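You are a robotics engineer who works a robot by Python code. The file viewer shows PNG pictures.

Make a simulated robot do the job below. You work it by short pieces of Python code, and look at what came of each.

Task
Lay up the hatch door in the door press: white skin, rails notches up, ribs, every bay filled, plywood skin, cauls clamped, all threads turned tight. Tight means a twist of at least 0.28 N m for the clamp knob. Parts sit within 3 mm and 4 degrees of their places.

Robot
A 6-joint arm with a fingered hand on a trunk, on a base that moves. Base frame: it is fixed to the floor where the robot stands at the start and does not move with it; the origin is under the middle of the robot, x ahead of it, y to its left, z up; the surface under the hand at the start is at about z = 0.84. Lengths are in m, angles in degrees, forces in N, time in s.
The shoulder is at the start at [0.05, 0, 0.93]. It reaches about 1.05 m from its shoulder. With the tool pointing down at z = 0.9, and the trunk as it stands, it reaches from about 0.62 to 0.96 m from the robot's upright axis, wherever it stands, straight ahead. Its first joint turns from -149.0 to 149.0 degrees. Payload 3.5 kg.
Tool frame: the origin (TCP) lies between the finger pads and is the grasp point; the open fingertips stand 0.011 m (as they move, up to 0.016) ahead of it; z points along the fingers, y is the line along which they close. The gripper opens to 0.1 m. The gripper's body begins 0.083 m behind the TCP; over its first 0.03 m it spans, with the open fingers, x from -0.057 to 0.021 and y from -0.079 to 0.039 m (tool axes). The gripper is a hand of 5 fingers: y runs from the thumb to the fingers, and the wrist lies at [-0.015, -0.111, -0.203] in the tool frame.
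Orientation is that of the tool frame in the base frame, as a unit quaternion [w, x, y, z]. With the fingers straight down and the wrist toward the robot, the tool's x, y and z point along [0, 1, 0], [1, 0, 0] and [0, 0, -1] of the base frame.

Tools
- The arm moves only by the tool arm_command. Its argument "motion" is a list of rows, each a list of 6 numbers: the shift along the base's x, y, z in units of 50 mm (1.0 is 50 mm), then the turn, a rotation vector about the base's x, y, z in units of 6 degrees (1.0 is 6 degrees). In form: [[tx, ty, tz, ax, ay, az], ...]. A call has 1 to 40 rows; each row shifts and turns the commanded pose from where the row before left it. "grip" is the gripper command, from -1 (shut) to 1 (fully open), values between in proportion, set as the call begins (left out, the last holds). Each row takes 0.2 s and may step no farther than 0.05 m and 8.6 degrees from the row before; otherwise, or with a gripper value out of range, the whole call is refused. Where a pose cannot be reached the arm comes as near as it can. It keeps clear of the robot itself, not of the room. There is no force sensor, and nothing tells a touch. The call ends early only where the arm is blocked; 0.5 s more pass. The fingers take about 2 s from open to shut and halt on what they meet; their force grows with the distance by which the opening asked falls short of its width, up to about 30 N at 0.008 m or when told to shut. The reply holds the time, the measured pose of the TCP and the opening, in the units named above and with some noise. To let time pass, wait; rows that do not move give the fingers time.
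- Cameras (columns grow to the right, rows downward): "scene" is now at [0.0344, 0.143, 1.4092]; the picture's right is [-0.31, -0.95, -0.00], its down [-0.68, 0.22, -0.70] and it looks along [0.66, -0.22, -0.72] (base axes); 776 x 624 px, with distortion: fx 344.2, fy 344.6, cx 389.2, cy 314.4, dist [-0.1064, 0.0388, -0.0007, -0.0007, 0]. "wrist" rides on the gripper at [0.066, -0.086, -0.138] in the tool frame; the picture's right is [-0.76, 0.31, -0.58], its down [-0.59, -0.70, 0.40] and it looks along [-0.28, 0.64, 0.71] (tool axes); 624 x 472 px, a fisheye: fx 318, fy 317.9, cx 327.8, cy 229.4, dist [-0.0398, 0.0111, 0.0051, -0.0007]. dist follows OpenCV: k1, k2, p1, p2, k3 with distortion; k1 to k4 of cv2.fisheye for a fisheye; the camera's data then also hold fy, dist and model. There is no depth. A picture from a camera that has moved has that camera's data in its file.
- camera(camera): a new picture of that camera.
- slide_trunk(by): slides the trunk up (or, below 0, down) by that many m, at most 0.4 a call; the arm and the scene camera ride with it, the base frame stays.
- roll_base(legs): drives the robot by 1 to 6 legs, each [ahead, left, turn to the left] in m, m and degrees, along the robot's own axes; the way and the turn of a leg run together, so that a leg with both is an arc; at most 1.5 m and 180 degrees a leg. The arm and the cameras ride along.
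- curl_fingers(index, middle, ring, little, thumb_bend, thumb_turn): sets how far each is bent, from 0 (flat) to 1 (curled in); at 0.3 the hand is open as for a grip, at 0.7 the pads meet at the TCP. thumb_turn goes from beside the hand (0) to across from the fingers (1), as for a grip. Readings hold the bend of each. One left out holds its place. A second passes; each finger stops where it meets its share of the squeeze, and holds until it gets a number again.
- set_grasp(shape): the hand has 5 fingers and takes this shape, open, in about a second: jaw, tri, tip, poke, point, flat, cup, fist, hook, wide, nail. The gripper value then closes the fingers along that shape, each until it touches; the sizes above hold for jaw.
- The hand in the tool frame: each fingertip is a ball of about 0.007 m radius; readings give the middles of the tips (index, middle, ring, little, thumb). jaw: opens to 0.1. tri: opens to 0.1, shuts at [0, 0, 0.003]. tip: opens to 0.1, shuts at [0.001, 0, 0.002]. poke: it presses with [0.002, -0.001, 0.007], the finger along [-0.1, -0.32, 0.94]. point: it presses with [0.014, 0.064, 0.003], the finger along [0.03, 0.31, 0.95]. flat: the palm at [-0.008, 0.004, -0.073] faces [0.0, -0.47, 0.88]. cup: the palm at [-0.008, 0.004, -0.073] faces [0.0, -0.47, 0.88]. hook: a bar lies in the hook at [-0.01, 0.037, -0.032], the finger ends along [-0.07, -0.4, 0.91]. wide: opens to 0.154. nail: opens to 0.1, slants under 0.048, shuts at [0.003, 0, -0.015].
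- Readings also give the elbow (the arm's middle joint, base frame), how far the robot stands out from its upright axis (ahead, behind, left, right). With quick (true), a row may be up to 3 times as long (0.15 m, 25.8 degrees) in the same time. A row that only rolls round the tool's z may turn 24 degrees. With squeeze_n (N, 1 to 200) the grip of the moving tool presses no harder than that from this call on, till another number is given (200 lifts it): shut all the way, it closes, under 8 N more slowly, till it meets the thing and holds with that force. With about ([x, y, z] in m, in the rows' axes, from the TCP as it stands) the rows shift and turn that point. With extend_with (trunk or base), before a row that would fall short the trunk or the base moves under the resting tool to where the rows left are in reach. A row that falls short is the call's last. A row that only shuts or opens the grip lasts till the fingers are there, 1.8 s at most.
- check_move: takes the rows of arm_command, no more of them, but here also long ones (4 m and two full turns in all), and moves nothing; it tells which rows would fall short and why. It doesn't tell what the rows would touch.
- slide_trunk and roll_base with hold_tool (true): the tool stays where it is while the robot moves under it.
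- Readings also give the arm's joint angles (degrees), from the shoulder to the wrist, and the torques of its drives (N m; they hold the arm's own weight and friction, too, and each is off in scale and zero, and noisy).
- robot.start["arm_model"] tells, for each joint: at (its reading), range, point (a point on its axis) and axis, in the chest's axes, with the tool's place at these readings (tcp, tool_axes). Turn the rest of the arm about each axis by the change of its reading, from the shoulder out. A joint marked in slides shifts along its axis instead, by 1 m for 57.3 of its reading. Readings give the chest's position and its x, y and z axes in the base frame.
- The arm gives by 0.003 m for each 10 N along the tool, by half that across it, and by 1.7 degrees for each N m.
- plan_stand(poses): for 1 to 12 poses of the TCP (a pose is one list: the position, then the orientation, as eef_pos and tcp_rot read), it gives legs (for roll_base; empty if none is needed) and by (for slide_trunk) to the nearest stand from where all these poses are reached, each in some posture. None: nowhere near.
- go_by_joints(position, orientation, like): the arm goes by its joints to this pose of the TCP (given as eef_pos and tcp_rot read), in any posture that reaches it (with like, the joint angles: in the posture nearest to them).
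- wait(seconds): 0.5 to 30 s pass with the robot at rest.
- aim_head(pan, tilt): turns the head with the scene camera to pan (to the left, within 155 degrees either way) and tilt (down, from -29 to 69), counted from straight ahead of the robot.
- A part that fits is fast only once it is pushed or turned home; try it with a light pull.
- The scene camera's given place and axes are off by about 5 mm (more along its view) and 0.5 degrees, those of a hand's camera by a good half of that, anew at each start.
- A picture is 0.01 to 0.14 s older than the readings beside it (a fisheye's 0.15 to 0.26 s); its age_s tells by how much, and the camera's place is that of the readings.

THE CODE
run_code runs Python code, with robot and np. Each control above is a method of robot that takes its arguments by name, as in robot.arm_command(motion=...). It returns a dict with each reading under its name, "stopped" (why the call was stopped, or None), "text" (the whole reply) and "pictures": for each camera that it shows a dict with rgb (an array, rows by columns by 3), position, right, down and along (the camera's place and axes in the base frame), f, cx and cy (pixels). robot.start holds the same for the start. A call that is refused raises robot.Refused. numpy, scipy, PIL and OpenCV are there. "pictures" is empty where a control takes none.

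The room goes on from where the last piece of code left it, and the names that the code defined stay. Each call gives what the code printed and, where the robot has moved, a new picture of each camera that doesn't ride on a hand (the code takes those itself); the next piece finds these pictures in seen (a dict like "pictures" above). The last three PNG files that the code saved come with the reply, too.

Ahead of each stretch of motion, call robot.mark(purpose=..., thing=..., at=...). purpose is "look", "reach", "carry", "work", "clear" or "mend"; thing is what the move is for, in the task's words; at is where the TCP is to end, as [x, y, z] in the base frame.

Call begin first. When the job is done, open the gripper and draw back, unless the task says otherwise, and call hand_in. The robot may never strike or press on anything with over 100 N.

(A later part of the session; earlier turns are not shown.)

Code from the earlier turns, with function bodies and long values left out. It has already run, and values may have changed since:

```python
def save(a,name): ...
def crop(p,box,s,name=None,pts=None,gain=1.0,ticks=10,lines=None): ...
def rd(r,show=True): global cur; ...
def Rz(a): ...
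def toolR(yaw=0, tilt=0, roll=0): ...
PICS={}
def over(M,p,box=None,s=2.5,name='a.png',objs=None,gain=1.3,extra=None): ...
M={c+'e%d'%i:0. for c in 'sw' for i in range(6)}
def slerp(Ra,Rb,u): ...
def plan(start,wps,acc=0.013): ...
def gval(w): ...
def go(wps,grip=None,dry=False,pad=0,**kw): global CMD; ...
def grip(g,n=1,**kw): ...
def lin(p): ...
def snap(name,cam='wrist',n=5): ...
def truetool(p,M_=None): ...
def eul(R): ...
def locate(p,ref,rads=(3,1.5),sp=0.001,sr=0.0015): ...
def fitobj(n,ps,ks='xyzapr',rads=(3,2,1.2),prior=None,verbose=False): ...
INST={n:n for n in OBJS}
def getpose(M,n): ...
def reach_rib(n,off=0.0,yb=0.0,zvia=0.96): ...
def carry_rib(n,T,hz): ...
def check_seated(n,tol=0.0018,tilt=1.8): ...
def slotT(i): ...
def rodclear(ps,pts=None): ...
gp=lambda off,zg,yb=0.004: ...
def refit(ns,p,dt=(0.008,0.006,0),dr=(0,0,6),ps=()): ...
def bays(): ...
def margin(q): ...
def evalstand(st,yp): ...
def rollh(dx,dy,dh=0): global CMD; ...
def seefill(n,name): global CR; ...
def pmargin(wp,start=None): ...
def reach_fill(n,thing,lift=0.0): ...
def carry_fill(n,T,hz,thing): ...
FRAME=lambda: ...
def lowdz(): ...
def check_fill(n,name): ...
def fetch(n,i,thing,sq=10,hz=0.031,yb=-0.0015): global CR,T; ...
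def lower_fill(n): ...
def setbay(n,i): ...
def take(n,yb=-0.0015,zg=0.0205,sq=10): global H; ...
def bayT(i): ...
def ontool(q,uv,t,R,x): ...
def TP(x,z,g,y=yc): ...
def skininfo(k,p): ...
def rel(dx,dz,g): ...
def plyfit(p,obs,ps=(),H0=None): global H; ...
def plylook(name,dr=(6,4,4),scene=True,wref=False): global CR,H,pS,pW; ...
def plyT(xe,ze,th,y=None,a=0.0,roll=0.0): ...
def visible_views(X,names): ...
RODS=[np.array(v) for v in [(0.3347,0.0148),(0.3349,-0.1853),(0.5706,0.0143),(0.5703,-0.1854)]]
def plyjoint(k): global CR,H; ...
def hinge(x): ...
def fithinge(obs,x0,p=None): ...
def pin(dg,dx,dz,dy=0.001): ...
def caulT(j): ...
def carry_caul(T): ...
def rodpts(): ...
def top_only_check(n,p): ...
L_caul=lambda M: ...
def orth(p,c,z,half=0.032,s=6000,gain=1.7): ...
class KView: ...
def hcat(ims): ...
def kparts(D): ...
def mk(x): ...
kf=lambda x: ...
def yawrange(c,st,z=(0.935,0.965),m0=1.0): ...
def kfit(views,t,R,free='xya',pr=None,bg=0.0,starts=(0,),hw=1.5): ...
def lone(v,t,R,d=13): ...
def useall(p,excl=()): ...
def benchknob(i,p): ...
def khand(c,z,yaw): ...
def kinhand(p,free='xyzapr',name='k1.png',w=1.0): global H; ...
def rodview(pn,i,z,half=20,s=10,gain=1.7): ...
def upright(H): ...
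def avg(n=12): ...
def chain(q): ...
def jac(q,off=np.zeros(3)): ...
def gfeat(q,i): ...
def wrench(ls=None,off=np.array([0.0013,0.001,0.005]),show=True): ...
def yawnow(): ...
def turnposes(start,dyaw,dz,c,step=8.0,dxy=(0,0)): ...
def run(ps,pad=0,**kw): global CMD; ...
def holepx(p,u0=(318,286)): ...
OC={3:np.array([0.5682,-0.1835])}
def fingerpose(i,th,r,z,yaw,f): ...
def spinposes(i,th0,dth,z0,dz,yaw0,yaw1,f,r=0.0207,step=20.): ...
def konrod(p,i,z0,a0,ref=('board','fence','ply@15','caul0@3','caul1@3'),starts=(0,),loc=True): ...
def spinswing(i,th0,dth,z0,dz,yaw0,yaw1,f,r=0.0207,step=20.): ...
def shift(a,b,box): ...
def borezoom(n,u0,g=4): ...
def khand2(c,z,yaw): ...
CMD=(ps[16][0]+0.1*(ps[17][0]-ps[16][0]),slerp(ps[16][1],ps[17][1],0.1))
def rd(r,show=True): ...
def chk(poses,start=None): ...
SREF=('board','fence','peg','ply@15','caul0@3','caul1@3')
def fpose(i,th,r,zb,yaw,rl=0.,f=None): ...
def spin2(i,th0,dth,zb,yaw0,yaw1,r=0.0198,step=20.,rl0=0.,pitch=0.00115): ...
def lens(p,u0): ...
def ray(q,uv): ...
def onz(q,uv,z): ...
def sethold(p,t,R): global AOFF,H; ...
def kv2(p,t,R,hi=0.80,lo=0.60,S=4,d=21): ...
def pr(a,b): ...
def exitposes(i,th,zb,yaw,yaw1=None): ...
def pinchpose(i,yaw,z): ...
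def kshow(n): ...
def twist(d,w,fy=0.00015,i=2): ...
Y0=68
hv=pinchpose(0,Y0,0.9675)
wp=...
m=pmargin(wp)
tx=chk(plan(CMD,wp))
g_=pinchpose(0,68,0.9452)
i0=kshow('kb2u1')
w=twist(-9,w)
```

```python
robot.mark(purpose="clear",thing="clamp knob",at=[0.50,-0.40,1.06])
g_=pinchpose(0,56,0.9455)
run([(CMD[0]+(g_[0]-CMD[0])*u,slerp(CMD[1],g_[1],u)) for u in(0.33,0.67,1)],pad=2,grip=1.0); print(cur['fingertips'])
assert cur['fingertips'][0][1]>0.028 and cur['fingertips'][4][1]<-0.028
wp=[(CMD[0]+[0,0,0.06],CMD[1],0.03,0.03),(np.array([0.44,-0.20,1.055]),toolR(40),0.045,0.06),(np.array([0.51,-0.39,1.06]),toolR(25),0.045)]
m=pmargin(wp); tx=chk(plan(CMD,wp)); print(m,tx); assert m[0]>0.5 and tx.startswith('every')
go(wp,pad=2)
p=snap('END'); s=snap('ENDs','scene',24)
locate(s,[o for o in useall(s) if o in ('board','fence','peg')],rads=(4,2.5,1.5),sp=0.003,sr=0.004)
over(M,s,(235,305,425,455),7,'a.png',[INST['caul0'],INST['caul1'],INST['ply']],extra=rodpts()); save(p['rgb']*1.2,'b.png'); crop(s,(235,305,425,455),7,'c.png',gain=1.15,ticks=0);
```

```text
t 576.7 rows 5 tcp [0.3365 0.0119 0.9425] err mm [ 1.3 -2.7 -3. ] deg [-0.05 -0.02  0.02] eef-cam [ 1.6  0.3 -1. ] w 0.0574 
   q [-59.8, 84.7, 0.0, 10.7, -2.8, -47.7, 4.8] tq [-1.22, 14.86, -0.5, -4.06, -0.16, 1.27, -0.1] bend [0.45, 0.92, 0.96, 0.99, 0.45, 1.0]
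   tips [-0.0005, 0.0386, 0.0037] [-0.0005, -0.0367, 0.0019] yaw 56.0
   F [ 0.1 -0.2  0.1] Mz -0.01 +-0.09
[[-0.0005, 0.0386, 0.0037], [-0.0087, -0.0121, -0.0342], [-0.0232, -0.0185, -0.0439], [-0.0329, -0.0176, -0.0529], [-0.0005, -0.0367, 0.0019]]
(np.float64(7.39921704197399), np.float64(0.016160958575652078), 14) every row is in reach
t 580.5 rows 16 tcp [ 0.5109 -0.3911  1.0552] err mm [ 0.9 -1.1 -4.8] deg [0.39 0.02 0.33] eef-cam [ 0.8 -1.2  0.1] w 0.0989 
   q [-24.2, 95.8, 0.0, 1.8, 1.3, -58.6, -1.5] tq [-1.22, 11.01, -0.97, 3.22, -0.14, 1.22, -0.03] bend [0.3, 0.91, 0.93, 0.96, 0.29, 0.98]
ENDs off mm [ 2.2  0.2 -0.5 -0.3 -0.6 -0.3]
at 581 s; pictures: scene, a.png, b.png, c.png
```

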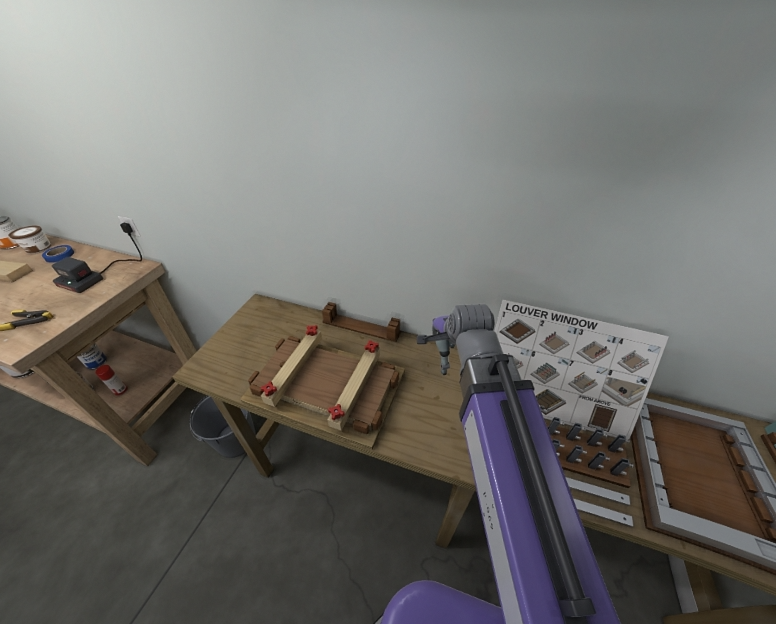

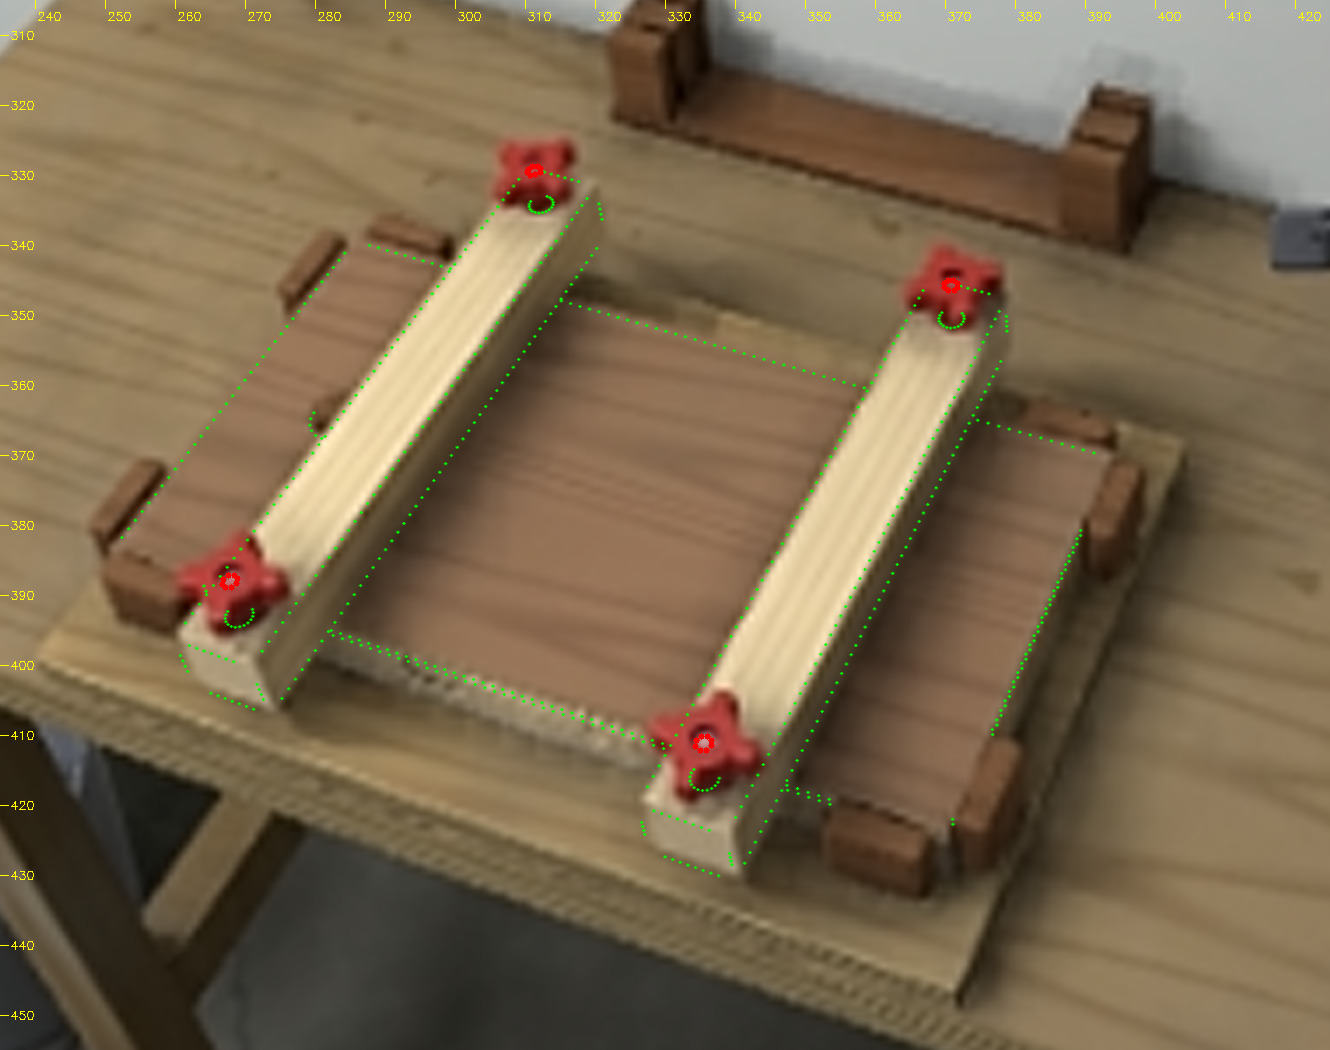

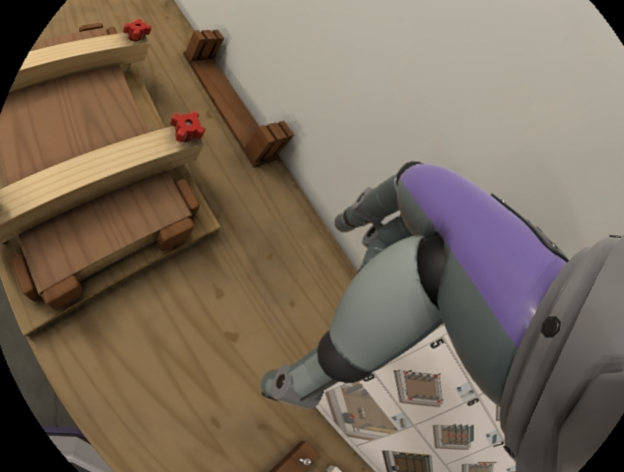

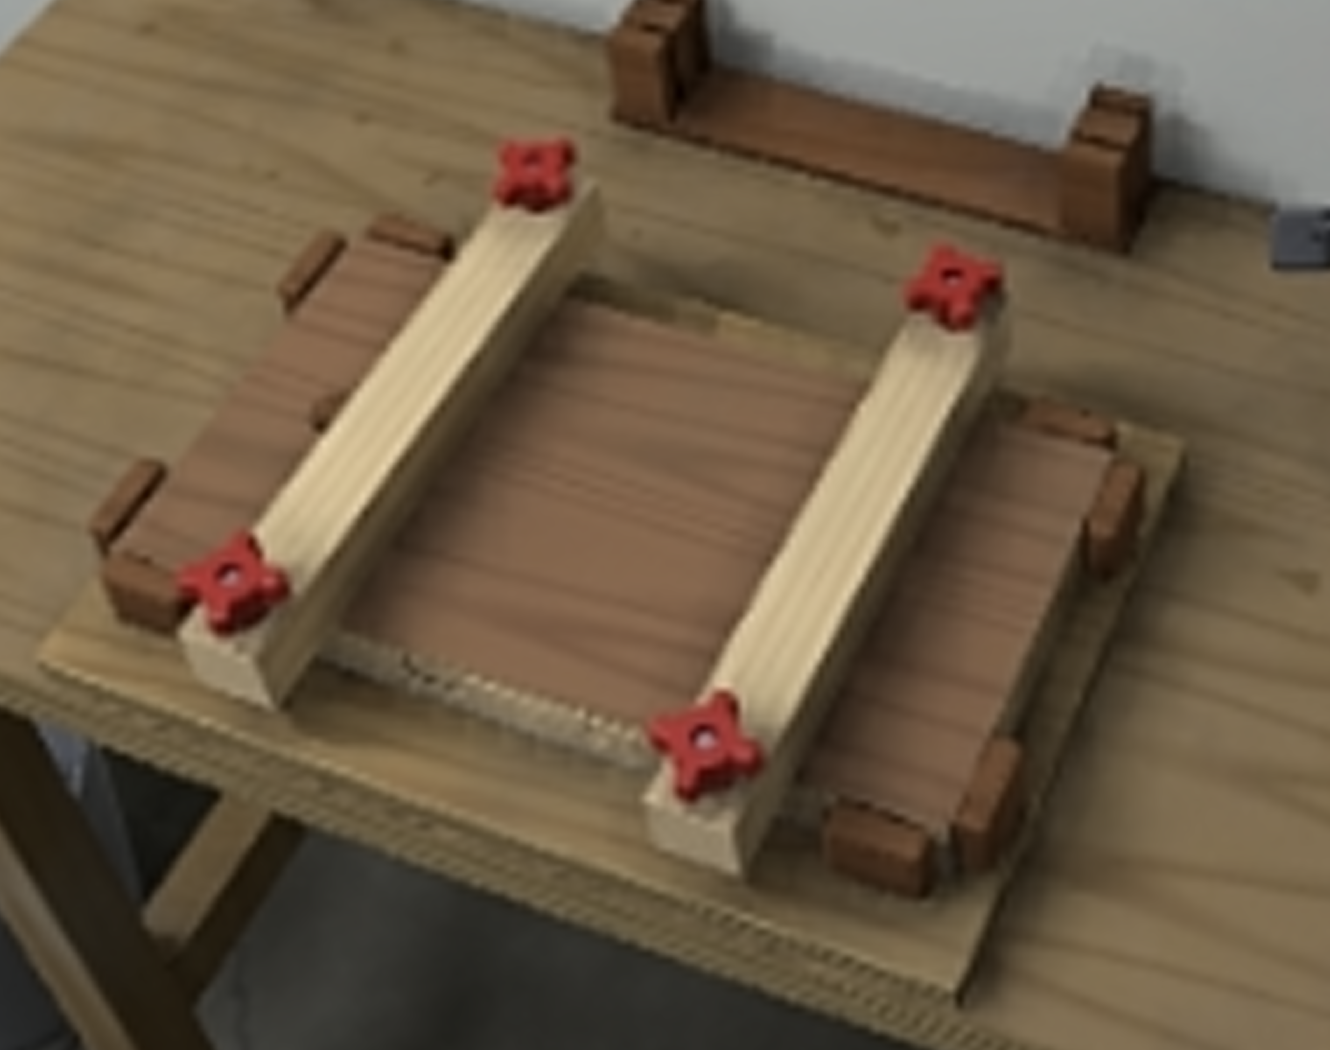

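```python
M_keep=dict(M)
ps_=[PICS['END'],PICS['ENDs'],PICS['kb0t0'],PICS['kb2u0']]
for q_ in (PICS['END'],PICS['kb0t0'],PICS['kb2u0']): locate(q_,[o for o in useall(q_) if o in SREF],rads=(5,3,1.5),sp=0.002,sr=0.003)
print('press',getpose(M,'board')[0].round(4),eul(getpose(M,'board')[1]),'rod pairs',(RODS[1]+RODS[3])/2,(RODS[0]+RODS[2])/2)
for n in('ply','caul0','caul1'):
    print('before',getpose(M,INST[n])[0].round(4)); fitobj(INST[n],ps_,'xyzapr' if n=='ply' else 'xyzap',rads=(2.5,1.5))
M.update(M_keep)
```

```text
END off mm [-0.1  1.8  0.4 -3.5  1.4 -2.2]
kb0t0 off mm [ 2.1  0.1 -1.8 -3.7  7.7 -0.8]
kb2u0 off mm [ 0.   2.1 -3.5 -1.  -3.2  0.2]
press [ 0.4524 -0.0805  0.8582] [0.07 0.   0.  ] rod pairs [ 0.4525 -0.1854] [0.4526 0.0146]
before [ 0.4515 -0.0807  0.8868]
ply@15 [ 0.452  -0.0805  0.8868] eul [ 0.02  0.25 -0.18] sd [ 0.14  0.09 20.    0.05  0.1   0.06]
before [ 0.4514 -0.1843  0.8886]
caul0@3 [ 0.4531 -0.1843  0.8886] eul [0.21 0.54 0.  ] sd [ 0.38  0.04 20.    0.14  0.23]
before [0.4516 0.0149 0.8886]
caul1@3 [0.4524 0.0153 0.8886] eul [-0.04  0.37  0.  ] sd [ 0.18  0.12 20.    0.09  0.11]
at 581 s; pictures: none, as the robot has not moved
```

Request:
hand_in()

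```text
Handed in.
```

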